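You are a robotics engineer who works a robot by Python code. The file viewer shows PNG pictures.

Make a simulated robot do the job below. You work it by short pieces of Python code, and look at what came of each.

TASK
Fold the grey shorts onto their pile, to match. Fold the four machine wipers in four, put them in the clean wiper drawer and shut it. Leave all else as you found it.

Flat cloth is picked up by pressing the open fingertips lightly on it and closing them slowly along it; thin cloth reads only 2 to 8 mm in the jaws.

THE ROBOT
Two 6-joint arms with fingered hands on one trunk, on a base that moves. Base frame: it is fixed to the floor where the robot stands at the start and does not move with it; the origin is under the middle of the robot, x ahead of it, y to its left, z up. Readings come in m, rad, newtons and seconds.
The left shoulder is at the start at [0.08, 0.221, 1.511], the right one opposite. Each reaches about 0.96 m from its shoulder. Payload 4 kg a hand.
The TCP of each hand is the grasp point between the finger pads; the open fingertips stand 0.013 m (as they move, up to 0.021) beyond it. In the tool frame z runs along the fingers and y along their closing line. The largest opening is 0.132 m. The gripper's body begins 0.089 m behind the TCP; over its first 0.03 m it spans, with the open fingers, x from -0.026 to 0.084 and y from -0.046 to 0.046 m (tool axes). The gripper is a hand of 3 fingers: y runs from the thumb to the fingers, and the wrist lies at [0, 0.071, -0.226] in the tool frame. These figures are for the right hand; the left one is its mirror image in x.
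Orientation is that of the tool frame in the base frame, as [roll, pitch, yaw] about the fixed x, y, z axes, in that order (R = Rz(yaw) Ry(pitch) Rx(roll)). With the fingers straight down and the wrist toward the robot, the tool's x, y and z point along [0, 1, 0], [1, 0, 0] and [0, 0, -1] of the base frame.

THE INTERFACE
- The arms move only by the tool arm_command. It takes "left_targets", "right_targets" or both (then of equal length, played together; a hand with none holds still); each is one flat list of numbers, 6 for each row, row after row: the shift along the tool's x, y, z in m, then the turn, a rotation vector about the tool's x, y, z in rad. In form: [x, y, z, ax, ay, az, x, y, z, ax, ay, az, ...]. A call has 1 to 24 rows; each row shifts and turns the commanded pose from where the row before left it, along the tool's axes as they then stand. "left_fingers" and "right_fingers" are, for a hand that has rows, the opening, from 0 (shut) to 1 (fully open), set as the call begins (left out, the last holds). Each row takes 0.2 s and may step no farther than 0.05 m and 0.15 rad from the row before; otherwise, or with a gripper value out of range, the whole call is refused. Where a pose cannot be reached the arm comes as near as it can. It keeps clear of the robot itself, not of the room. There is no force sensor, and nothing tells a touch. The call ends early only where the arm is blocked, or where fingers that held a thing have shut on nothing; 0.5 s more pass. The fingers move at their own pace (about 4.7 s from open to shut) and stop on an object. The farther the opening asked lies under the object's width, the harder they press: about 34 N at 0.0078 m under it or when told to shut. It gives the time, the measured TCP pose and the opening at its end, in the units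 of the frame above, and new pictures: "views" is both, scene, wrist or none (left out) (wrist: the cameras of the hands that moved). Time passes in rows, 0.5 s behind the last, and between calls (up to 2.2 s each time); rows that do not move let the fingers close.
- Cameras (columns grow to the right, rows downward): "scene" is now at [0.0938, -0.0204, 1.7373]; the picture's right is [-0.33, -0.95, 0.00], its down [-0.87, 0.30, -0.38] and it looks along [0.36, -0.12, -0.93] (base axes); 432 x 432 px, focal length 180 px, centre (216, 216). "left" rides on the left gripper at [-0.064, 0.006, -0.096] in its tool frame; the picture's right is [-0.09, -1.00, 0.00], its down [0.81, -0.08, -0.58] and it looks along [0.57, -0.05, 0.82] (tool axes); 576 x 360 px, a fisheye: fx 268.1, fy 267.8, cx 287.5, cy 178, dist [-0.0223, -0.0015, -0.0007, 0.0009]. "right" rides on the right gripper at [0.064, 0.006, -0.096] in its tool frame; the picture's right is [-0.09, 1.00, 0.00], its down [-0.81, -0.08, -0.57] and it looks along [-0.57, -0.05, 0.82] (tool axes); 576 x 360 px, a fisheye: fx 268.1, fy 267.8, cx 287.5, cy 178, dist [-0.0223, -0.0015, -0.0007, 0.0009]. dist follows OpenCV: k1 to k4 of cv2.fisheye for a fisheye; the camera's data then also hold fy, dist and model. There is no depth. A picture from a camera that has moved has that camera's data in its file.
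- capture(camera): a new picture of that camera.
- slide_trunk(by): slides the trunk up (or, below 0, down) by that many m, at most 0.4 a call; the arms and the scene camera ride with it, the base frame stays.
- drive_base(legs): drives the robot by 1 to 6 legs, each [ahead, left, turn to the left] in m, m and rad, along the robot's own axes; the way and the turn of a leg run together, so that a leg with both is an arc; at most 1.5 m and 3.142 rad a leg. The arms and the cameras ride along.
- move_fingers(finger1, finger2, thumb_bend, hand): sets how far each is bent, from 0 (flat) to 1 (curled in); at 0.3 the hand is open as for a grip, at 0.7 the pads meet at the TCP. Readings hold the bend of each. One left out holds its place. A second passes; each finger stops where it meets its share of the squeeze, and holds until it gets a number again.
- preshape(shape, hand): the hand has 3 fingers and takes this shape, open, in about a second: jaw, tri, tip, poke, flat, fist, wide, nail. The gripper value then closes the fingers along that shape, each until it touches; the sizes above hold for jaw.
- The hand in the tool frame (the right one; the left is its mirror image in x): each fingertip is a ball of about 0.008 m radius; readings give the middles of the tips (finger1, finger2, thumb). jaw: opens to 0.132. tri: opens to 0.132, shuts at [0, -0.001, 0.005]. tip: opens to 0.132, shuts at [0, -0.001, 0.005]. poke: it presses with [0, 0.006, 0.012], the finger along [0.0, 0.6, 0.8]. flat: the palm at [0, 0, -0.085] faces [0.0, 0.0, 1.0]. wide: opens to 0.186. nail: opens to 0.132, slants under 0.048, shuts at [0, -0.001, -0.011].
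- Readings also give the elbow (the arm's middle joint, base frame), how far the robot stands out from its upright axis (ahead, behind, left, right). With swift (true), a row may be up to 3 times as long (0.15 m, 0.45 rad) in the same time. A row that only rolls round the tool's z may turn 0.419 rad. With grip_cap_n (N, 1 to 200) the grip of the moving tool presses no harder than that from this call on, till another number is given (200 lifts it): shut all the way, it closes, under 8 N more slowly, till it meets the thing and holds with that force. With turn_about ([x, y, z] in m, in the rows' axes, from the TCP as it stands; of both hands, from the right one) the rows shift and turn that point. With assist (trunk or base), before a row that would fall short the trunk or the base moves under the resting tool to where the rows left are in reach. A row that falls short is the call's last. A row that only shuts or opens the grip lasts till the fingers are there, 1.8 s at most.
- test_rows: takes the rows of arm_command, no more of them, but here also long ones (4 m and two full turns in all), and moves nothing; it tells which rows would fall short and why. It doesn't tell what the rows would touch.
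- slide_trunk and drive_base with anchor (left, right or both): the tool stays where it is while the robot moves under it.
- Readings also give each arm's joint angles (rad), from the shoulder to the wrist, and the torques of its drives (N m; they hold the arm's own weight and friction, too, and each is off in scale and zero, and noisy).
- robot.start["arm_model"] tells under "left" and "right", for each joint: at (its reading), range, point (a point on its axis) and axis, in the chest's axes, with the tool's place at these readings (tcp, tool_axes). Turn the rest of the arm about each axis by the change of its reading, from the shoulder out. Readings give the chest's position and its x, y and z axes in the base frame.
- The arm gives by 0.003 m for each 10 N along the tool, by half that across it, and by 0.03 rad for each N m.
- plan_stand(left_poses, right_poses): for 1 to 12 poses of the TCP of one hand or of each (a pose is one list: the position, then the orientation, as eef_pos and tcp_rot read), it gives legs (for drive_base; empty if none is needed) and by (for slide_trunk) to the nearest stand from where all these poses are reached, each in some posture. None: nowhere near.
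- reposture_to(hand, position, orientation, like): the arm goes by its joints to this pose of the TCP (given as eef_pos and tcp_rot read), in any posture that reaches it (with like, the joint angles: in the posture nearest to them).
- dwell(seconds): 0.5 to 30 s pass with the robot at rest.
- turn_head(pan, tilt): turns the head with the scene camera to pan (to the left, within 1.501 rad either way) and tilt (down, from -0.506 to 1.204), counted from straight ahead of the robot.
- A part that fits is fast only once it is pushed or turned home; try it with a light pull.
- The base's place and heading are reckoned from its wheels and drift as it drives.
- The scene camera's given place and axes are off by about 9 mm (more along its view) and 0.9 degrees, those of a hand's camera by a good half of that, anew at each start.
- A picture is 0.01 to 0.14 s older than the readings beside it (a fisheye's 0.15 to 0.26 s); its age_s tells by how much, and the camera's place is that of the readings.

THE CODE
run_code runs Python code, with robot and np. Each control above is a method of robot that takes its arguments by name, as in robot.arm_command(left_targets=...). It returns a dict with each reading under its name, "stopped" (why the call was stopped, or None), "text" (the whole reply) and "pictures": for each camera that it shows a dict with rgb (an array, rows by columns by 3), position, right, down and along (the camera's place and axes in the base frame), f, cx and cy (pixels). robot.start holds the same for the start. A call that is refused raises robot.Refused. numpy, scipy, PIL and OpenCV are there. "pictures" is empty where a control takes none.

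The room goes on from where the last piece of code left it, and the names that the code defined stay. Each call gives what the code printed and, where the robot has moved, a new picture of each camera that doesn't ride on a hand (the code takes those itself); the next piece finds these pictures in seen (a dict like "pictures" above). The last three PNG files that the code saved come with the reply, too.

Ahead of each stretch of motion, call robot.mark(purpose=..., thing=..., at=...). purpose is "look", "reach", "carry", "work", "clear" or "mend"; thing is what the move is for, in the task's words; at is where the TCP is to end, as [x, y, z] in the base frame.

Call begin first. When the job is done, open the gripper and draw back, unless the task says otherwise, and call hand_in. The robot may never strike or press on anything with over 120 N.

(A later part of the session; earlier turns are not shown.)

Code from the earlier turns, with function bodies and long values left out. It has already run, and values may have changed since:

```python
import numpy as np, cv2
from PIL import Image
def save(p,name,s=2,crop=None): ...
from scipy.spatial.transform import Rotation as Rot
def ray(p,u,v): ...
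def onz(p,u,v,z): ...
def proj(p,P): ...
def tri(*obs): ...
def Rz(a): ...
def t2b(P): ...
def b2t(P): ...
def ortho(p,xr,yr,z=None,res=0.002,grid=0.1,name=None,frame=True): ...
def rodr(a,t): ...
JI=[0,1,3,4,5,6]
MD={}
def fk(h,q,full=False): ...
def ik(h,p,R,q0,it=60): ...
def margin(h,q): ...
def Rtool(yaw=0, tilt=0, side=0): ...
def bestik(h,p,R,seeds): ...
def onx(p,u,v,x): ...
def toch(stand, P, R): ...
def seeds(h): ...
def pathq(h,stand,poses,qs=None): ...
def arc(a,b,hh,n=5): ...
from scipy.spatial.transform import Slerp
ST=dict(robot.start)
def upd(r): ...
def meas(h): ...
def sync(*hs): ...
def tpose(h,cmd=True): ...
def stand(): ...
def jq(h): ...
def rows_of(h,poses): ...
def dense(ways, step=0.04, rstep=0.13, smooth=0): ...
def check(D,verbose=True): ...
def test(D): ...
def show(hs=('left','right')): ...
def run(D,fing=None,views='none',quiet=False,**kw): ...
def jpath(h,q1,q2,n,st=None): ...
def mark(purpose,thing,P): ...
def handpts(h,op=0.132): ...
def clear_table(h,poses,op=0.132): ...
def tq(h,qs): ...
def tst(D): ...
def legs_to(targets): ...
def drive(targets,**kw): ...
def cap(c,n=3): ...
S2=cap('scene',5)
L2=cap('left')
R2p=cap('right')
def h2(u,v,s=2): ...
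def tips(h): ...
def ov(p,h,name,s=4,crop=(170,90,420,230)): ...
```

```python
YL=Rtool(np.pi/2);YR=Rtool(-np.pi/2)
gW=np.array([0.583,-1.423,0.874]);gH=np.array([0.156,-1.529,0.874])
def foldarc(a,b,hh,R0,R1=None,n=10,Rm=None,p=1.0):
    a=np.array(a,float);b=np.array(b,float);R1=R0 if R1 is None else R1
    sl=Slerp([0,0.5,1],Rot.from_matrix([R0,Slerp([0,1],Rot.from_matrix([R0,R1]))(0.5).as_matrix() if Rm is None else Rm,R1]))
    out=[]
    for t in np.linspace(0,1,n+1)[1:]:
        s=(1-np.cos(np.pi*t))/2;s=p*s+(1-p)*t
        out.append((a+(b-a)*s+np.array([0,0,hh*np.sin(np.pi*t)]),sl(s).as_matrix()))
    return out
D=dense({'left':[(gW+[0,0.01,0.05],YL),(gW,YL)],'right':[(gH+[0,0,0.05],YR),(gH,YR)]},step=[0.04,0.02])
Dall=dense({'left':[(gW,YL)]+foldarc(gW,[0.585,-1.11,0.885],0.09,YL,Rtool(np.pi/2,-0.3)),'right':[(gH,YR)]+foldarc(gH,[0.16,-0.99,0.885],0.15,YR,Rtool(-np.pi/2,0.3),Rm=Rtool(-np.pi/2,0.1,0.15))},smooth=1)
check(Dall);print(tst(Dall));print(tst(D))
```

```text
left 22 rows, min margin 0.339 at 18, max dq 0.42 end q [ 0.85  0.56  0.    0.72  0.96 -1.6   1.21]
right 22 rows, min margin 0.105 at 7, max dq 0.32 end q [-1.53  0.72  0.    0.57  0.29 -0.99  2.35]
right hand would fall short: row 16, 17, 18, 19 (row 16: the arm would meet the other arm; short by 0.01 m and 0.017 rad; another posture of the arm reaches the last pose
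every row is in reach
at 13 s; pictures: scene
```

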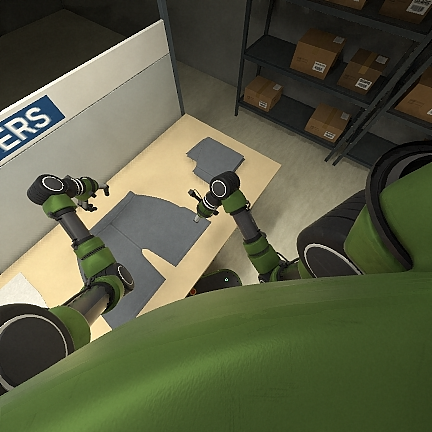

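```python
for hh,tm,sm,te,se in [(0.12,0.1,0.15,0.3,0),(0.12,0.2,0.3,0.3,0.2),(0.15,0.2,0.3,0.3,0.2),(0.15,0.1,0.3,0.0,0.2),(0.12,0.0,0.2,0.0,0.0),(0.15,0.3,0.3,0.5,0.2),(0.13,0.2,0.3,0.5,0.1)]:
    Dall=dense({'left':[(gW,YL)]+foldarc(gW,[0.585,-1.11,0.885],0.08,YL,Rtool(np.pi/2,-0.2)),'right':[(gH,YR)]+foldarc(gH,[0.16,-0.99,0.885],hh,YR,Rtool(-np.pi/2,te,se),Rm=Rtool(-np.pi/2,tm,sm))},smooth=1)
    print(hh,tm,sm,te,se,check(Dall,False),tst(Dall))
```

```text
0.12 0.1 0.15 0.3 0 True right hand would fall short: row 17, 18, 19 (row 17: the arm would meet the other arm; short by 0.031 m and 0.035 rad; another posture of the arm reaches the last pose; w
0.12 0.2 0.3 0.3 0.2 True every row is in reach
0.15 0.2 0.3 0.3 0.2 True right hand would fall short: row 16, 17, 18, 19 (row 16: the arm would meet the other arm; short by 0.031 m and 0.017 rad; another posture of the arm reaches the last pos
0.15 0.1 0.3 0.0 0.2 True right hand would fall short: row 17, 18 (row 17: the arm would meet the other arm; short by 0.04 m and 0.017 rad; another posture of the arm reaches the last pose; with a
0.12 0.0 0.2 0.0 0.0 True every row is in reach
0.15 0.3 0.3 0.5 0.2 True right hand would fall short: row 15, 16, 17, 18 (row 15: the arm would meet the other arm; short by 0.006 m and 0.0 rad; the last pose is in reach with the trunk moved by
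0.13 0.2 0.3 0.5 0.1 False right hand would fall short: row 16, 17, 18 (row 16: the arm would meet the other arm; short by 0.024 m and 0.035 rad; the last pose is in reach with the trunk moved by -
at 13 s; pictures: scene
```

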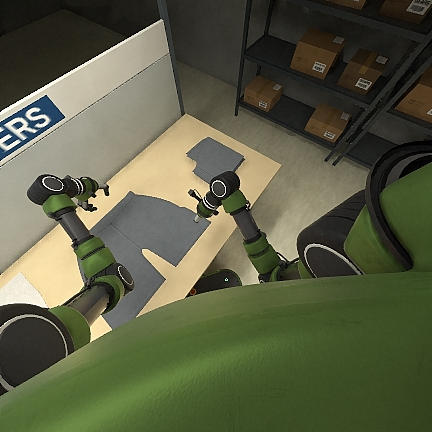

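```python
def chain(h,q):
    p,R,pts,ax=fk(h,q,True)
    k=[pts[1],pts[2],pts[4],p+R@[0,0,-0.11],p]
    return np.vstack([np.linspace(k[i],k[i+1],8) for i in range(4)])
def armdist(D,st=None,q0=None):
    st=st or stand();q={h:(q0[h] if q0 else jq(h)) for h in('left','right')};out=[]
    for i in range(len(list(D.values())[0])):
        for h in D: q[h],e=ik(h,*toch(st,*D[h][i]),q[h],30)
        a,b=chain('left',q['left']),chain('right',q['right']);out.append(np.linalg.norm(a[:,None]-b[None],axis=2).min())
    return np.array(out)
for hh,tm,sm,te,se,ls in [(0.12,0.1,0.15,0.3,0,0),(0.12,0.2,0.3,0.3,0.2,0),(0.12,0.0,0.2,0.0,0.0,0),(0.12,0.2,0.3,0.3,0.3,0.15),(0.12,0.1,0.4,0.3,0.3,0.15),(0.12,0.1,0.4,0.15,0.3,0.15)]:
    Dall=dense({'left':[(gW,YL)]+foldarc(gW,[0.585,-1.11,0.885],0.08,YL,Rtool(np.pi/2,-0.2,ls)),'right':[(gH,YR)]+foldarc(gH,[0.16,-0.99,0.885],hh,YR,Rtool(-np.pi/2,te,se),Rm=Rtool(-np.pi/2,tm,sm))},smooth=1)
    print(hh,tm,sm,te,se,ls,check(Dall,False),armdist(Dall)[-8:].round(3),tst(Dall)[:50])
mark('reach','grey shorts',gW)
r=run(D,fing={'left':0.042,'right':0.042})
L3=cap('left');R3p=cap('right');save(L3,'l.png');save(R3p,'r.png')
print(ST['left_joint torques'],ST['right_joint torques'],ST['left_fingertips'])
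```

```text
0.12 0.1 0.15 0.3 0 0 True [0.156 0.131 0.104 0.081 0.075 0.091 0.118 0.149] right hand would fall short: row 17, 18, 19 (row 1
0.12 0.2 0.3 0.3 0.2 0 True [0.165 0.144 0.122 0.111 0.115 0.128 0.154 0.185] every row is in reach
0.12 0.0 0.2 0.0 0.0 0 True [0.169 0.148 0.131 0.115 0.101 0.098 0.11  0.141] every row is in reach
0.12 0.2 0.3 0.3 0.3 0.15 True [0.184 0.164 0.15  0.146 0.158 0.181 0.214 0.266] every row is in reach
0.12 0.1 0.4 0.3 0.3 0.15 True [0.2   0.185 0.168 0.158 0.164 0.184 0.215 0.266] every row is in reach
0.12 0.1 0.4 0.15 0.3 0.15 True [0.201 0.188 0.176 0.165 0.168 0.183 0.211 0.262] every row is in reach
left at [ 0.5829 -1.4233  0.8738] err mm [-0.1 -0.3 -0.2] rot err 0.003 open 0.0418 bend [0.57, 0.57, 0.57]
right at [ 0.1559 -1.5305  0.874 ] err mm [-0.1 -1.5  0. ] rot err 0.003 open 0.0408 bend [0.57, 0.57, 0.58]
[-1.93, 19.63, 2.18, 8.41, 0.57, -0.09, -0.24] [0.73, 8.99, 0.67, 6.95, 0.28, -0.01, -0.12] [[-0.0113, 0.0291, 0.0053], [0.0122, 0.0293, 0.0051], [0.0005, -0.0295, 0.0036]]
at 16 s; pictures: scene, l.png, r.png
```

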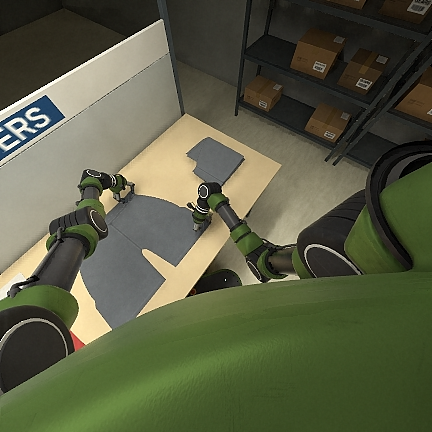

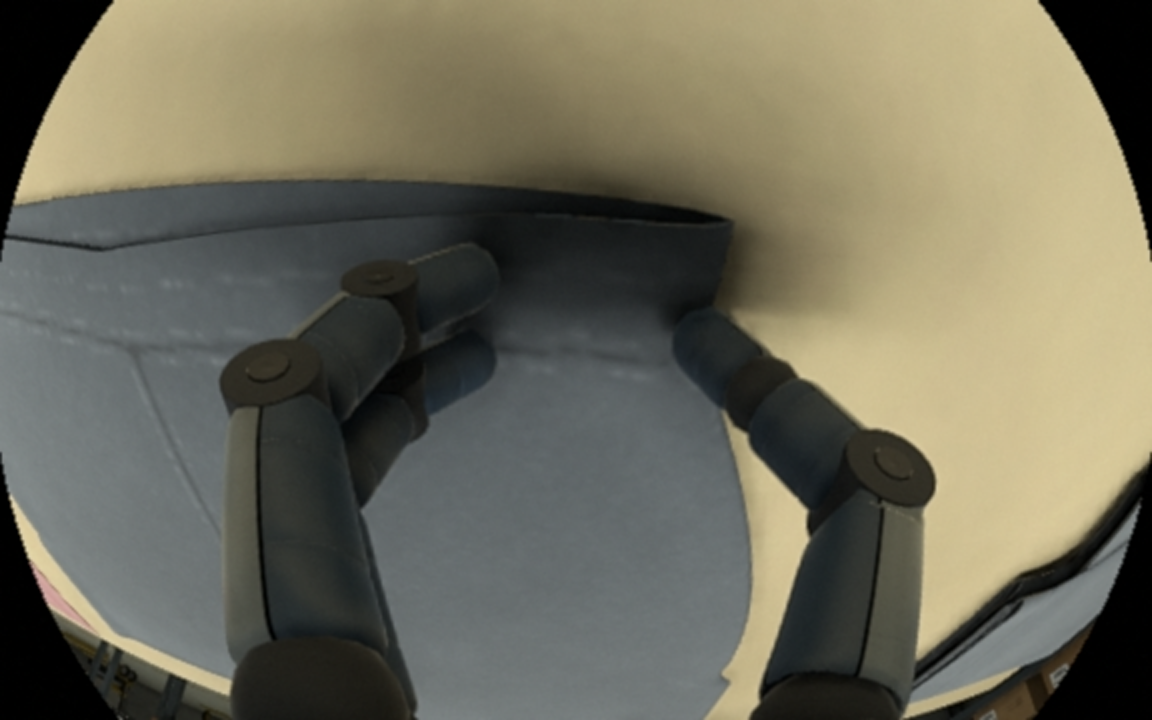

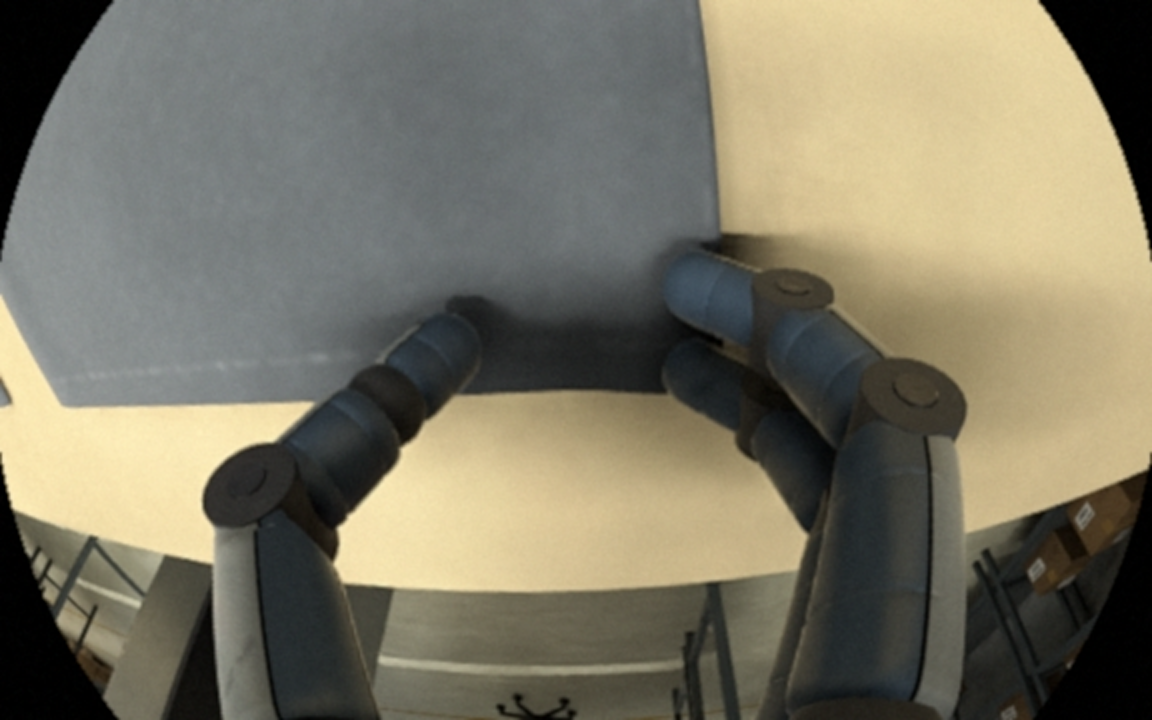

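```python
for n,a,b in [('WR',(L2,827,134),(L3,733,221)),('Wc',(L2,476,190),(L3,133,346)),('hemRin',(R2p,146,350),(R3p,63,406)),('hemLin',(R2p,83,362),(R3p,9,403)),('crotch',(L2,469,511),(L3,222,540))]:
    X,e=tri((a[0],*h2(*a[1:])),(b[0],*h2(*b[1:])));print(n,b2t(X),np.round(e,4))
for z in (0.85,0.855): print(b2t(onz(R3p,*h2(720,230),z)),b2t(onz(R3p,*h2(580,392),z)),b2t(onz(L3,*h2(718,290),z)))
print(b2t(tips('left')),b2t(tips('right')))
```

```text
WR [ 0.607  -1.459   0.8518] [0.0003 0.0003]
Wc [ 0.5486 -1.2588  0.8469] [0.0001 0.0001]
hemRin [ 0.1331 -1.2877  0.8525] [0.0017 0.0017]
hemLin [ 0.1351 -1.2173  0.8519] [0.0001 0.0001]
crotch [ 0.352  -1.2373  0.8365] [0.0361 0.0361]
[ 0.1705 -1.5665  0.85  ] [ 0.1237 -1.5282  0.85  ] [ 0.5867 -1.4604  0.85  ]
[ 0.1726 -1.5652  0.855 ] [ 0.1277 -1.5285  0.855 ] [ 0.5892 -1.4586  0.855 ]
[[ 0.5941 -1.3942  0.8685]
 [ 0.5706 -1.394   0.8688]
 [ 0.5824 -1.4528  0.8702]] [[ 0.1675 -1.5596  0.8692]
 [ 0.1442 -1.5597  0.8692]
 [ 0.1554 -1.5014  0.8704]]
at 16 s; pictures: none, as the robot has not moved
```

```python
def force(h,tau0):
    q=jq(h);p,R,pts,ax=fk(h,q,True);J=np.cross(ax,p-pts)
    d=(np.array(ST[h+'_joint torques'])-tau0)
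    return d.round(2),J[:,2].round(2)
tau={h:np.array(ST[h+'_joint torques']) for h in('left','right')}
gW=np.array([0.583,-1.422,0.8625]);gH=np.array([0.156,-1.526,0.8625])
r=run(dense({'left':[(gW,YL)],'right':[(gH,YR)]},step=0.004))
for h in tau: print(force(h,tau[h]),ST[h+'_fingertips'])
```

```text
left at [ 0.5824 -1.4227  0.8664] err mm [-0.6 -0.7  3.9] rot err 0.006 open 0.0422 bend [0.58, 0.58, 0.57]
right at [ 0.1562 -1.5277  0.8656] err mm [ 0.2 -1.7  3.1] rot err 0.003 open 0.0418 bend [0.57, 0.57, 0.58]
(array([ 0.03, -3.97, -0.09, -3.08, -0.34, -0.29,  0.18]), array([-0.  ,  0.62,  0.31,  0.05, -0.  , -0.  ])) [[-0.0113, 0.0291, 0.0053], [0.0122, 0.0293, 0.0051], [0.0005, -0.0295, 0.0036]]
(array([-0.54, -1.93, -0.05, -2.58, -0.16,  0.26, -0.23]), array([ 0.  ,  0.37,  0.32,  0.07, -0.02, -0.  ])) [[0.0115, 0.0291, 0.0048], [-0.0118, 0.0292, 0.0048], [-0.0005, -0.0291, 0.0036]]
at 17 s; pictures: scene
```

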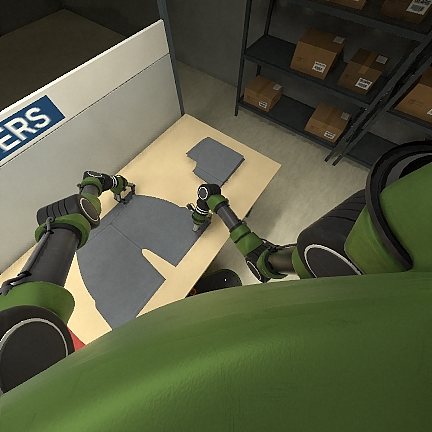

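```python
YL=Rtool(np.pi/2,0.02);YR=Rtool(-np.pi/2,0.02)
mark('work','grey shorts',gW)
gW[2]=0.8632;gH[2]=0.8628
D={'left':[(gW,YL)]*9,'right':[(gH,YR)]*9}
r=run(D,fing={'left':0,'right':0})
for h in tau: print(force(h,tau[h]),ST[h+'_fingertips'])
L4=cap('left',1);R4p=cap('right',1);save(L4,'l.png');save(R4p,'r.png')
```

```text
left at [ 0.5822 -1.4227  0.8656] err mm [-0.8 -0.7  2.4] rot err 0.022 open 0.0078 bend [0.66, 0.65, 0.7]
right at [ 0.1573 -1.528   0.8667] err mm [ 1.3 -2.   3.9] rot err 0.005 open 0.0054 bend [0.7, 0.7, 0.65]
(array([ 0.44, -2.28, -0.17, -1.52, -0.29,  0.26, -0.12]), array([-0.  ,  0.62,  0.31,  0.05, -0.  , -0.  ])) [[-0.0118, 0.0155, 0.0037], [0.0125, 0.0186, 0.0027], [-0.0008, 0.0001, 0.002]]
(array([-1.62, -4.44, -0.01, -2.9 , -0.21, -0.05,  0.21]), array([ 0.  ,  0.37,  0.32,  0.06, -0.02, -0.  ])) [[0.0116, 0.0074, 0.0061], [-0.0122, 0.0069, 0.0057], [-0.0004, -0.0193, 0.0041]]
at 20 s; pictures: scene, l.png, r.png
```

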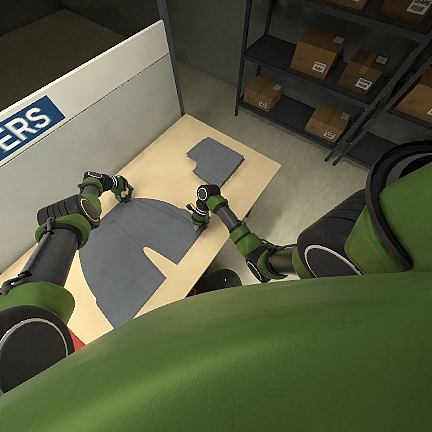

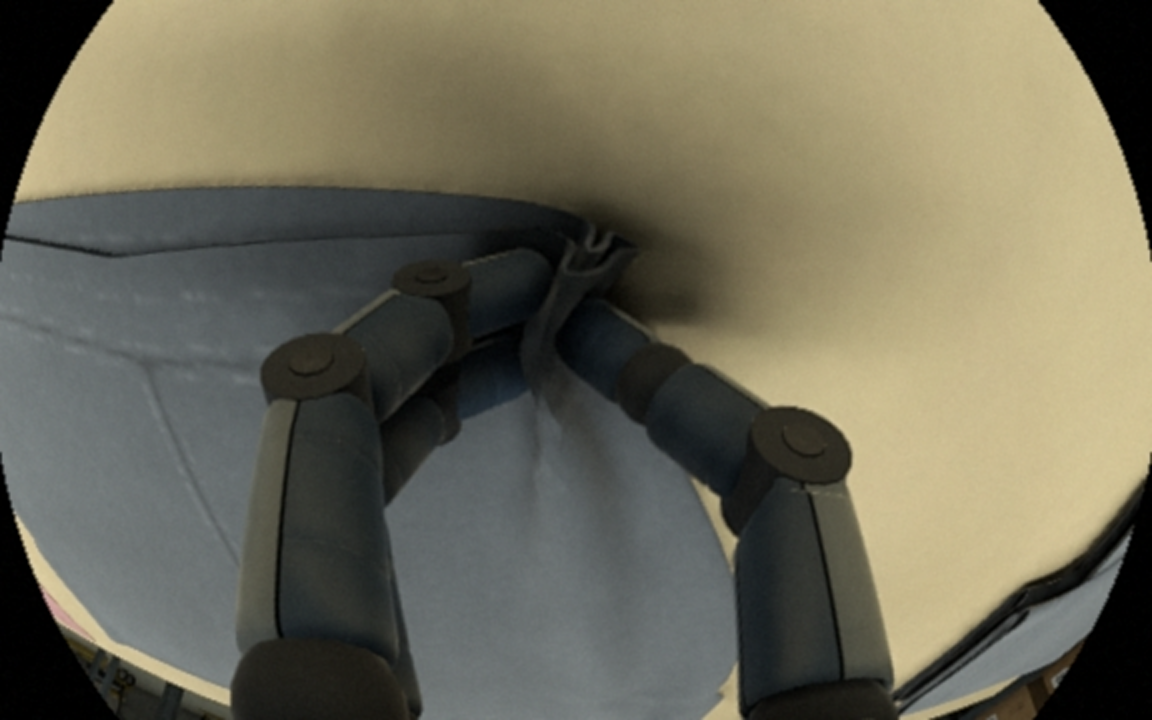

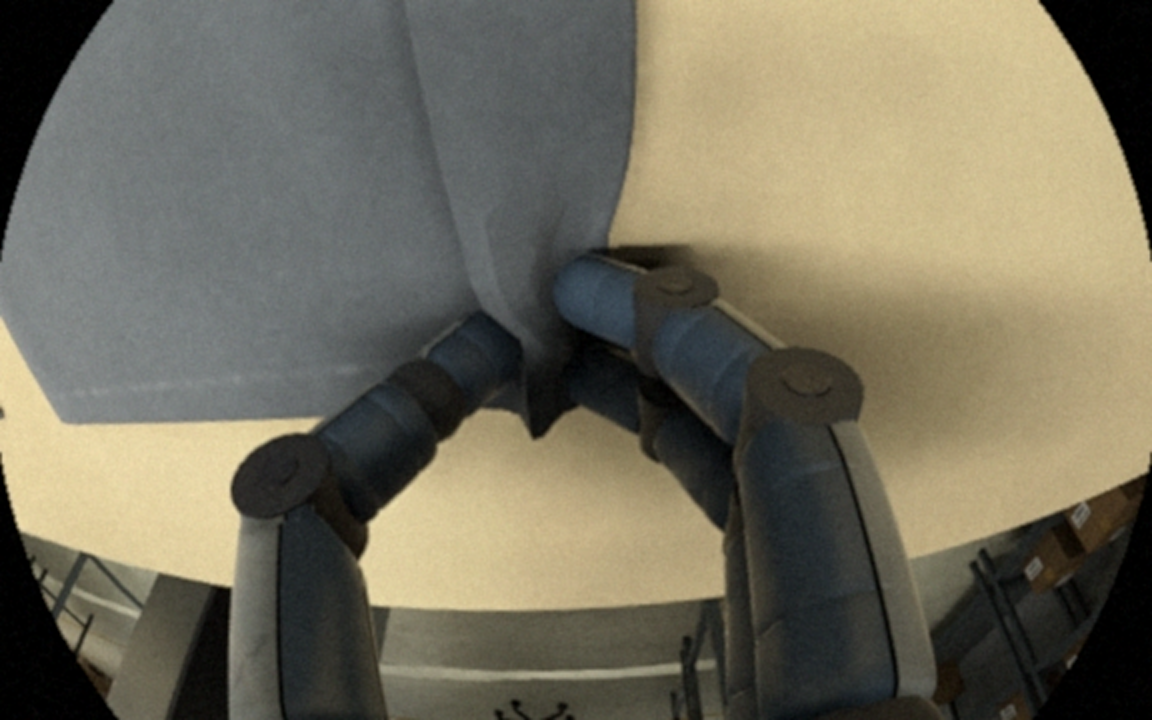

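```python
eW=[0.586,-1.135,0.892];eH=[0.16,-1.02,0.892]
REL=Rtool(np.pi/2,-0.4,0.15);RER=Rtool(-np.pi/2,0.35,0.25)
D=dense({'left':foldarc(gW,eW,0.085,YL,REL,n=16,p=0.7),'right':foldarc(gH,eH,0.135,YR,RER,Rm=Rtool(-np.pi/2,0.1,0.35),n=16,p=0.7)},smooth=1,step=0.028)
ok=check(D);t=tst(D);print(t,armdist(D).min())
if ok and t.startswith('every'):
    mark('work','grey shorts',eH)
    r=run(D)
    L4=cap('left',1);R4p=cap('right',1);save(L4,'l.png');save(R4p,'r.png')
    ortho(cap('scene'),(0,0.75),(-1.7,-0.8),res=0.0012,name='o.png',z=0.855)
```

```text
left 22 rows, min margin -1.227 at 0, max dq 3.17 end q [ 0.78  0.87  0.    0.33  1.07 -1.55 -3.  ]
right 22 rows, min margin 0.197 at 1, max dq 0.17 end q [-1.59  0.48  0.    0.98  0.05 -1.05  2.39]
left hand would fall short: row 22 (row 22: the arm is stretched; short by 0.013 m and 0.017 rad; the last pose is in reach with the trunk moved by -0.15 m; with assist t 0.2368804100897219
at 21 s; pictures: scene
```

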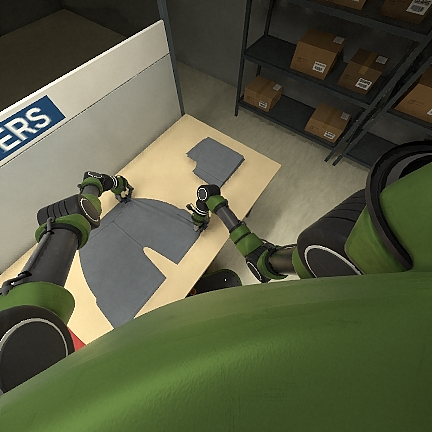

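```python
def ik(h,p,R,q0,it=60):
    q=np.array(q0,float);m=MD[h];lo,hi=m['rg'][:,0].copy(),m['rg'][:,1];lo[3]=0.2
    for k in range(it):
        pp,RR,pts,axs=fk(h,q,True)
        e=np.r_[p-pp,0.3*Rot.from_matrix(R@RR.T).as_rotvec()]
        if np.linalg.norm(e)<1e-4: break
        J=np.vstack([np.cross(axs,pp-pts).T,0.3*axs.T])
        dq=J.T@np.linalg.solve(J@J.T+(1e-5+0.5*e@e)*np.eye(6),e);n=np.abs(dq).max()
        if n>0.3:dq*=0.3/n
        q[JI]+=dq;q=np.clip(q,lo,hi)
    pp,RR=fk(h,q)
    return q,np.linalg.norm(np.r_[p-pp,0.3*Rot.from_matrix(R@RR.T).as_rotvec()])
print(jq('left'),fk('left',jq('left'))[0],toch(stand(),*tpose('left',False))[0])
REL=Rtool(np.pi/2,-0.35,0.0)
D=dense({'left':foldarc(gW,eW,0.085,YL,REL,n=16,p=0.7),'right':foldarc(gH,eH,0.135,YR,RER,Rm=Rtool(-np.pi/2,0.1,0.35),n=16,p=0.7)},smooth=1,step=0.028)
ok=check(D);t=tst(D);print(t,armdist(D).min())
if t.startswith('every'):
    mark('work','grey shorts',eH)
    r=run(D)
    L4=cap('left',1);R4p=cap('right',1);save(L4,'l.png');save(R4p,'r.png')
    ortho(cap('scene'),(0,0.75),(-1.7,-0.8),res=0.0012,name='o.png',z=0.855)
```

```text
[ 0.176  0.855  0.     0.197  0.833 -0.895  1.525] [ 0.6973  0.2669 -0.6435] [ 0.697   0.2661 -0.6461]
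left 22 rows, min margin -0.074 at 11, max dq 0.04 end q [ 0.82  0.83  0.    0.2   1.03 -1.48  0.98]
right 22 rows, min margin 0.197 at 1, max dq 0.17 end q [-1.59  0.48  0.    0.98  0.05 -1.05  2.39]
every row is in reach 0.23657885535183706
left at [ 0.5835 -1.1338  0.8867] err mm [-2.5  1.2 -5.3] rot err 0.019 open 0.0061 bend [0.67, 0.66, 0.71]
right at [ 0.1602 -1.0208  0.8923] err mm [ 0.2 -0.8  0.3] rot err 0.008 open 0.0044 bend [0.73, 0.72, 0.66]
at 26 s; pictures: scene, l.png, r.png, o.png
```

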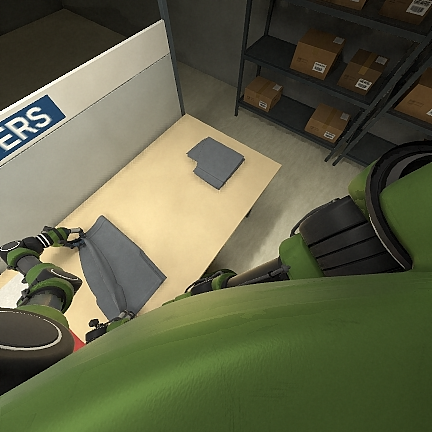

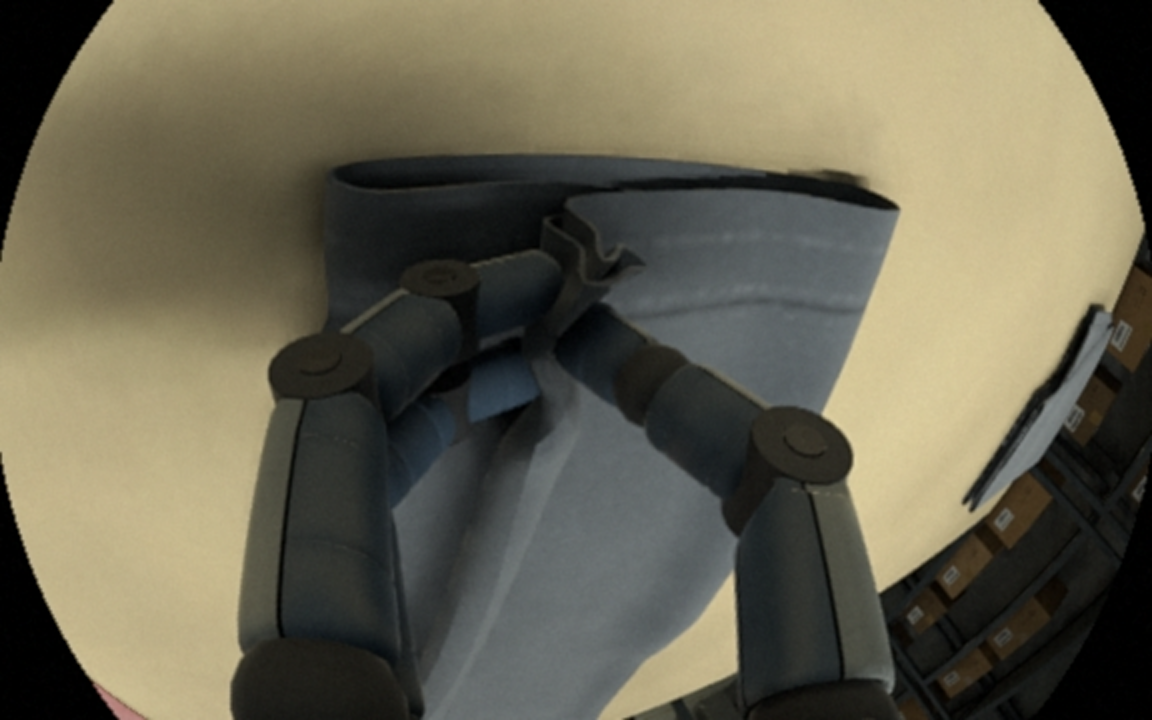

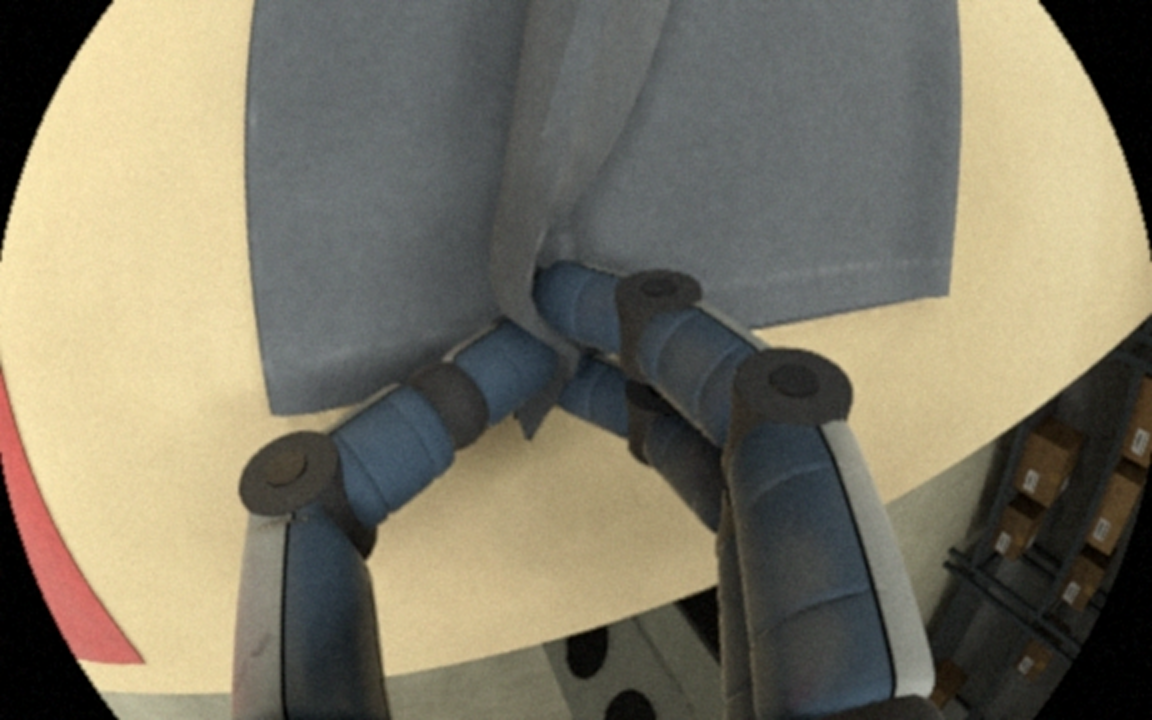

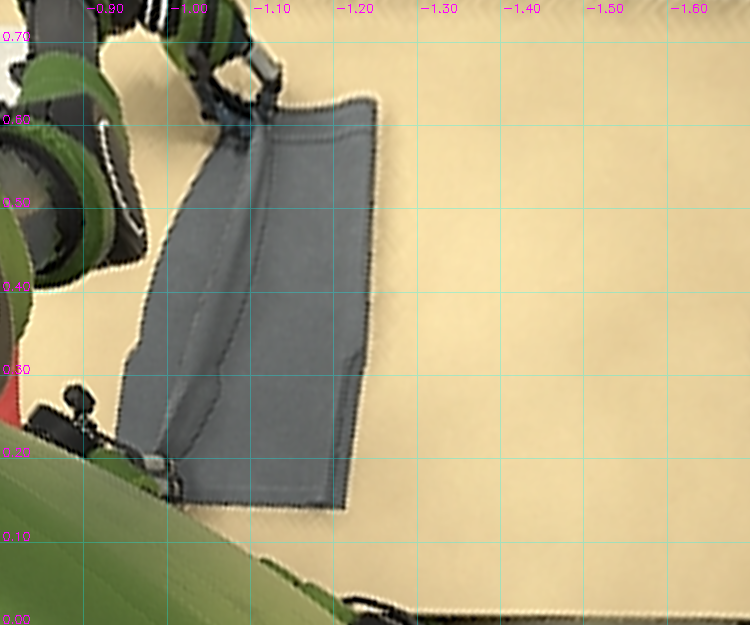

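```python
mark('clear','grey shorts',[0.16,-1.0,0.885])
D=dense({'left':[([0.58,-1.115,0.889],Rtool(np.pi/2,-0.3,-0.03))],'right':[([0.16,-1.0,0.886],RER)]},step=0.003)
print(tst(D))
r=run(D,fing={'left':0.04,'right':0.04})
L4=cap('left',1);R4p=cap('right',1);save(L4,'l.png');save(R4p,'r.png')
ortho(cap('scene'),(0,0.75),(-1.7,-0.8),res=0.0012,name='o.png',z=0.855)
```

```text
every row is in reach
left at [ 0.579  -1.1148  0.8831] err mm [-1.   0.2 -5.9] rot err 0.018 open 0.0405 bend [0.58, 0.58, 0.57]
right at [ 0.1597 -1.0018  0.8856] err mm [-0.3 -1.8 -0.4] rot err 0.007 open 0.0408 bend [0.58, 0.58, 0.58]
at 29 s; pictures: scene, l.png, r.png, o.png
```

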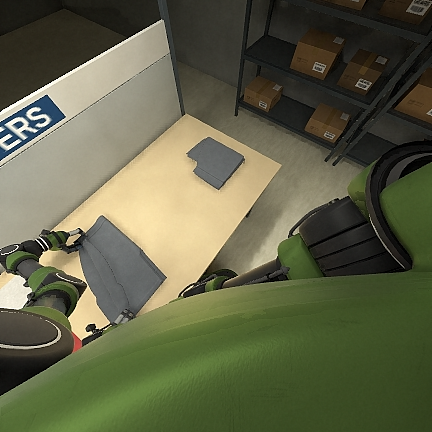

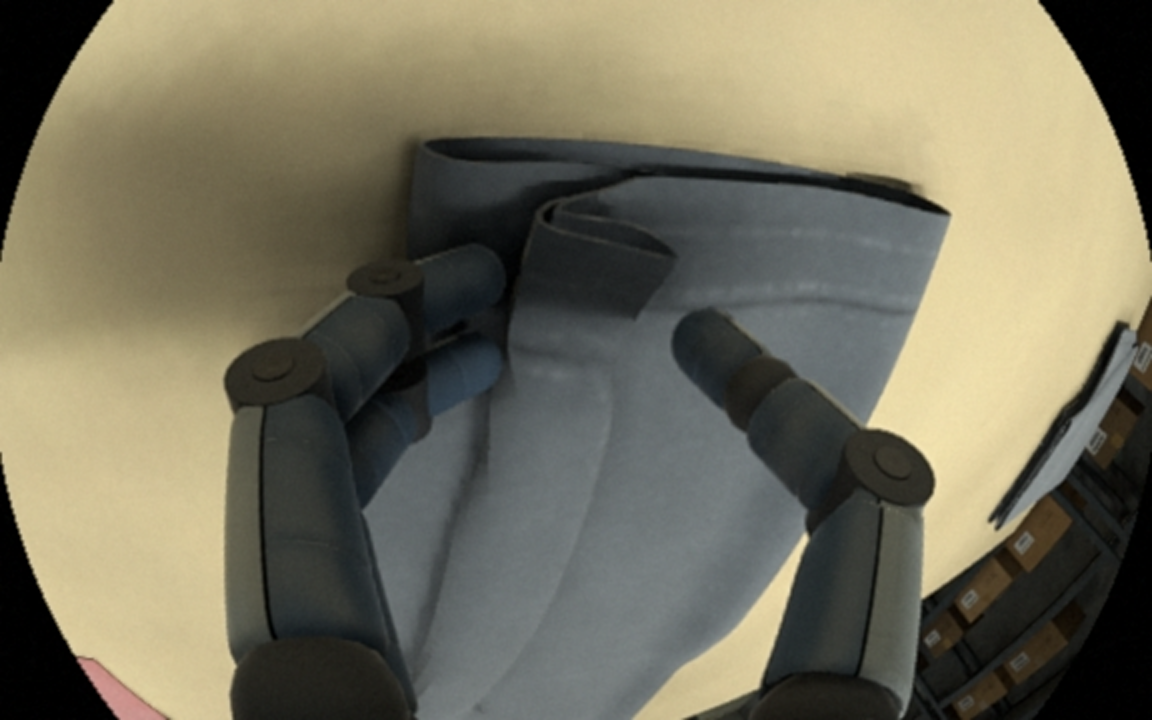

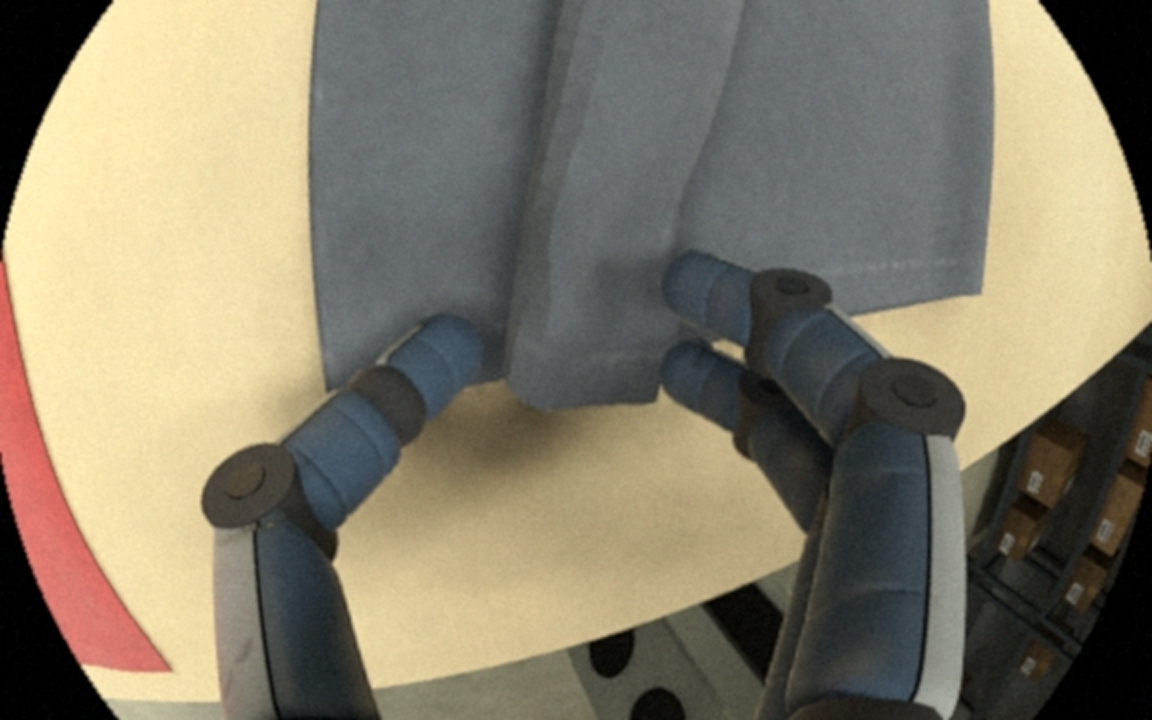

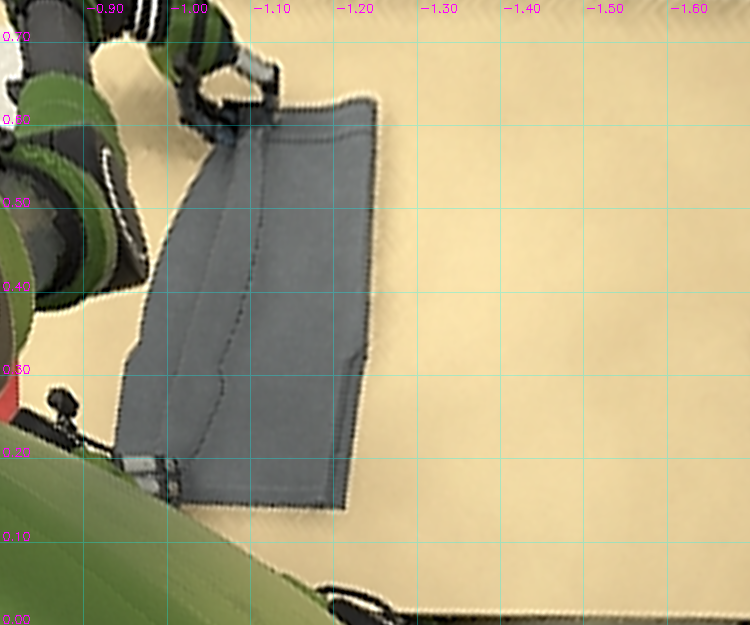

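```python
def attip(P,R,off): return (np.array(P,float)-R@np.array(off,float),R)
RL=Rtool(np.pi/2,0.08,0);RR=Rtool(-np.pi/2,-0.08,0.15)
oT=[0,-0.034,0.004];oF=[-0.012,0.034,0.005]
wl=[attip([0.575,-1.158,0.878],Rtool(np.pi/2,-0.1),oT),attip([0.572,-1.154,0.869],RL,oT),attip([0.565,-1.10,0.869],RL,oT),attip([0.56,-1.055,0.872],RL,oT)]
wr=[attip([0.16,-1.052,0.878],Rtool(-np.pi/2,0.1,0.2),oF),attip([0.165,-1.05,0.869],RR,oF),attip([0.175,-0.99,0.869],RR,oF),attip([0.18,-0.945,0.872],RR,oF)]
D=dense({'left':wl,'right':wr},step=[0.01,0.01,0.01,0.01])
ok=check(D);t=tst(D);print(t,armdist(D).min())
if t.startswith('every'):
    mark('work','grey shorts',wr[-1][0])
    r=run(D,fing={'left':0.05,'right':0.05})
    L4=cap('left',1);R4p=cap('right',1);save(L4,'l.png');save(R4p,'r.png')
    ortho(cap('scene'),(0,0.75),(-1.7,-0.8),res=0.0012,name='o.png',z=0.855)
```

```text
left 17 rows, min margin 0.386 at 16, max dq 0.09 end q [ 0.87  0.42  0.    1.03  0.59 -1.62  1.3 ]
right 17 rows, min margin 0.298 at 0, max dq 0.13 end q [-1.52  0.74  0.    0.46  0.68 -0.58  1.96]
every row is in reach 0.12238667661628723
left at [ 0.5586 -1.0218  0.8717] err mm [-1.4 -0.3 -7. ] rot err 0.026 open 0.0486 bend [0.55, 0.55, 0.55]
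right at [ 0.1906 -0.9131  0.8806] err mm [-0.5 -1.4 -0.8] rot err 0.003 open 0.0503 bend [0.55, 0.55, 0.55]
at 33 s; pictures: scene, l.png, r.png, o.png
```

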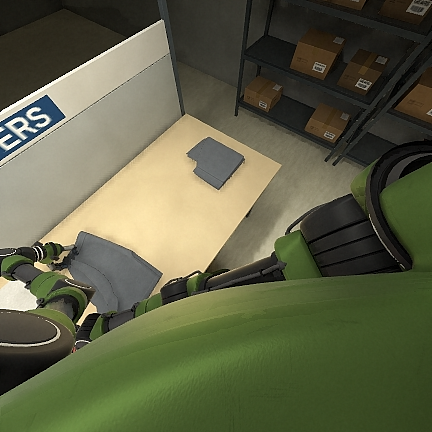

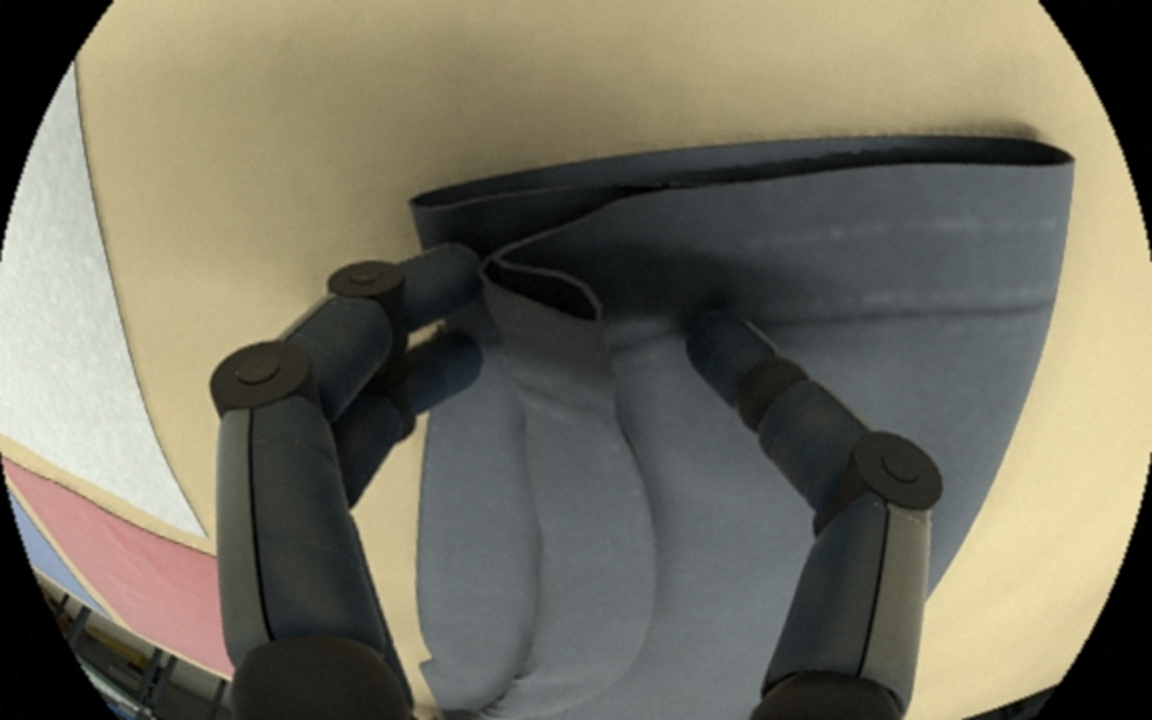

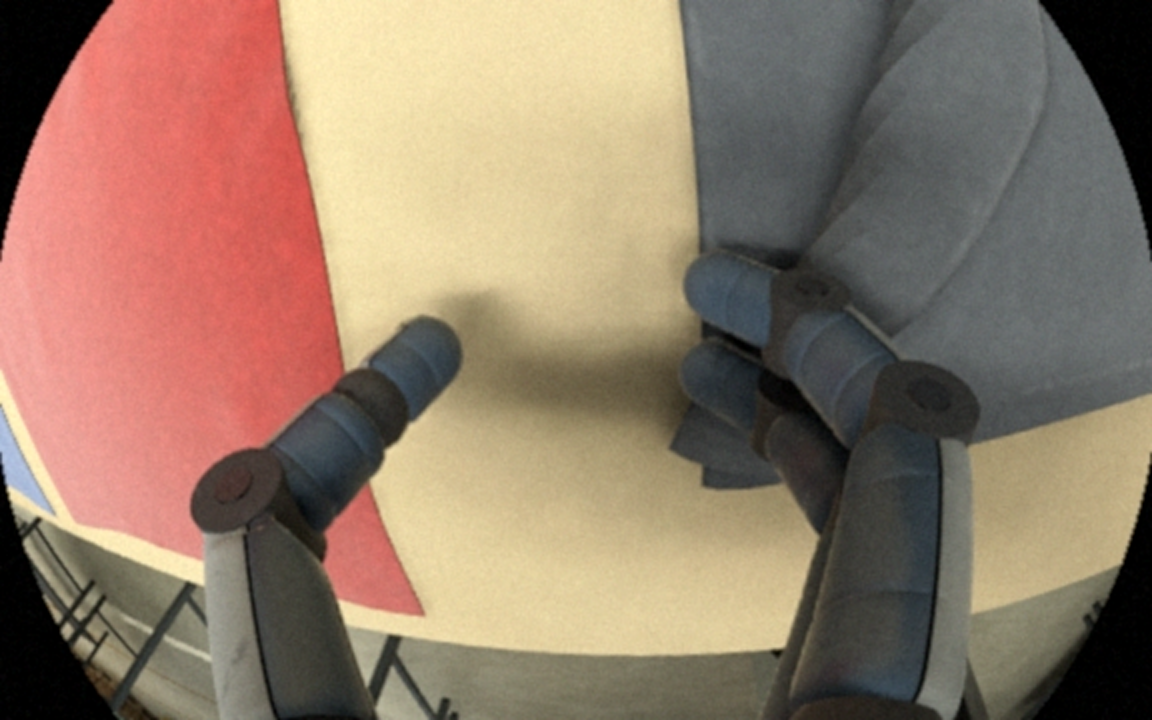

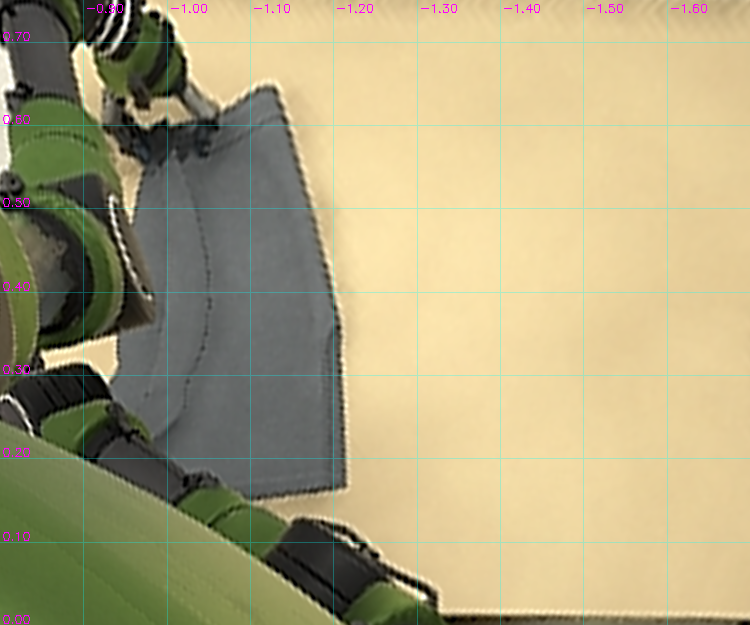

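```python
sync()
L5=cap('left');R5=cap('right')
def boost(name,lo=30,hi=150):
    im=np.array(Image.open(name)).astype(float);Image.fromarray(np.clip((im-lo)*255/(hi-lo),0,255).astype(np.uint8)).save(name)
ortho(L5,(0.1,0.7),(-1.3,-0.8),res=0.0007,name='ol.png',z=0.865,grid=0.05);boost('ol.png')
ortho(R5,(0.05,0.45),(-1.3,-0.8),res=0.0007,name='or.png',z=0.86,grid=0.05);boost('or.png')
print(b2t(tips('left')),b2t(tips('right')))
```

```text
[[ 0.5707 -0.9883  0.8684]
 [ 0.5461 -0.989   0.8679]
 [ 0.5587 -1.0545  0.8663]] [[ 0.2033 -0.9461  0.8747]
 [ 0.1794 -0.9457  0.8714]
 [ 0.1915 -0.879   0.8793]]
at 33 s; pictures: ol.png, or.png
```

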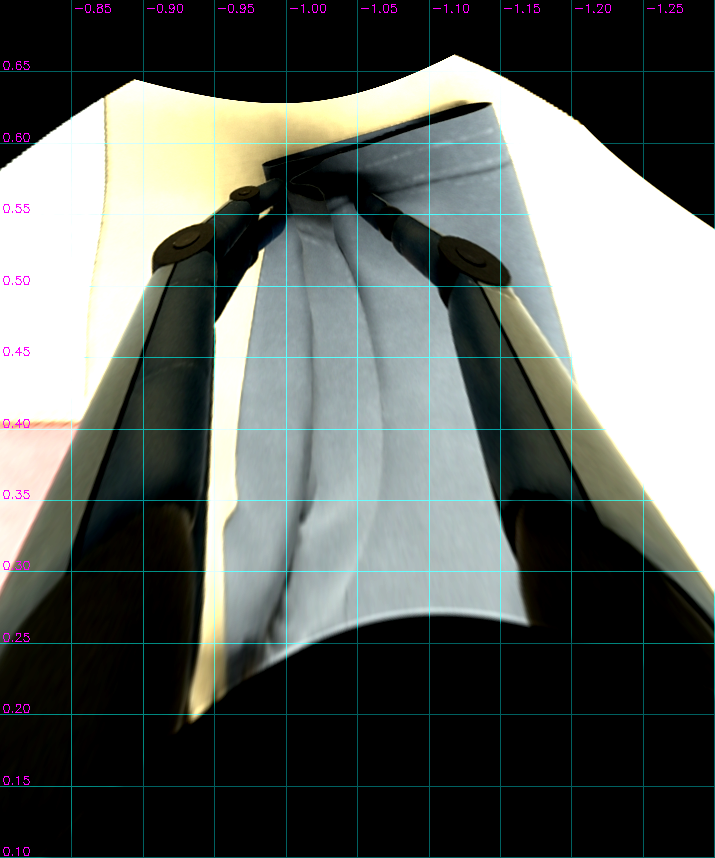

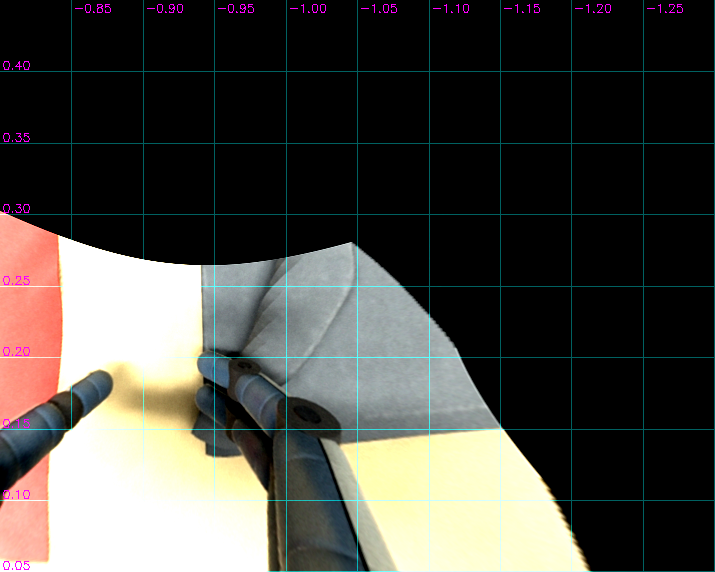

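```python
oT=np.array(ST['left_fingertips'][2])
RL=Rtool(np.pi/2,0.06,0)
wl=[attip([0.558,-1.05,0.8715],RL,oT),attip([0.548,-1.0,0.8715],RL,oT),attip([0.53,-0.982,0.8715],RL,oT),attip([0.47,-0.985,0.8715],RL,oT)]
wr=[([0.19,-0.92,0.91],Rtool(-np.pi/2,0,0.3)),([0.17,-1.05,0.93],Rtool(-np.pi/2,0.1,0.45)),([0.17,-1.15,0.95],Rtool(-np.pi/2,0.1,0.45)),([0.2,-1.3,0.98],Rtool(-np.pi/2,0.1,0.4))]
D1=dense({'left':wl},step=0.008);D2=dense({'right':wr},smooth=1,step=0.035)
def both(*Ds,lead=None):
    D={};[D.update(d) for d in Ds]
    if lead:
        for h,k in lead.items(): D[h]=[tpose(h)]*k+D[h]
    n=max(len(v) for v in D.values())
    return {h:v+[v[-1]]*(n-len(v)) for h,v in D.items()}
D=both(D1,D2)
ok=check(D);t=tst(D);print(t,armdist(D).min())
def look(xr=(0,0.75),yr=(-1.7,-0.8),hs=('left','right'),z=0.858,res=0.0012):
    global LL,RR_,SS
    if 'left' in hs: LL=cap('left',2);save(LL,'l.png')
    if 'right' in hs: RR_=cap('right',2);save(RR_,'r.png')
    SS=cap('scene');ortho(SS,xr,yr,res=res,name='o.png',z=z)
if t.startswith('every'):
    mark('mend','grey shorts',wl[-1][0])
    r=run(D);look()
```

```text
left 20 rows, min margin 0.200 at 19, max dq 0.04 end q [ 1.07  0.24  0.    1.3   0.58 -1.81  1.18]
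right 20 rows, min margin 0.295 at 1, max dq 0.28 end q [-0.95 -0.11  0.    1.96  0.47 -1.34  1.75]
every row is in reach 0.1346975618184239
left at [ 0.4707 -0.952   0.8773] err mm [0.7 0.3 0.2] rot err 0.010 open 0.05 bend [0.55, 0.55, 0.55]
right at [ 0.1988 -1.3004  0.9813] err mm [-1.2 -0.4  1.3] rot err 0.007 open 0.0503 bend [0.55, 0.55, 0.55]
at 37 s; pictures: scene, l.png, r.png, o.png
```

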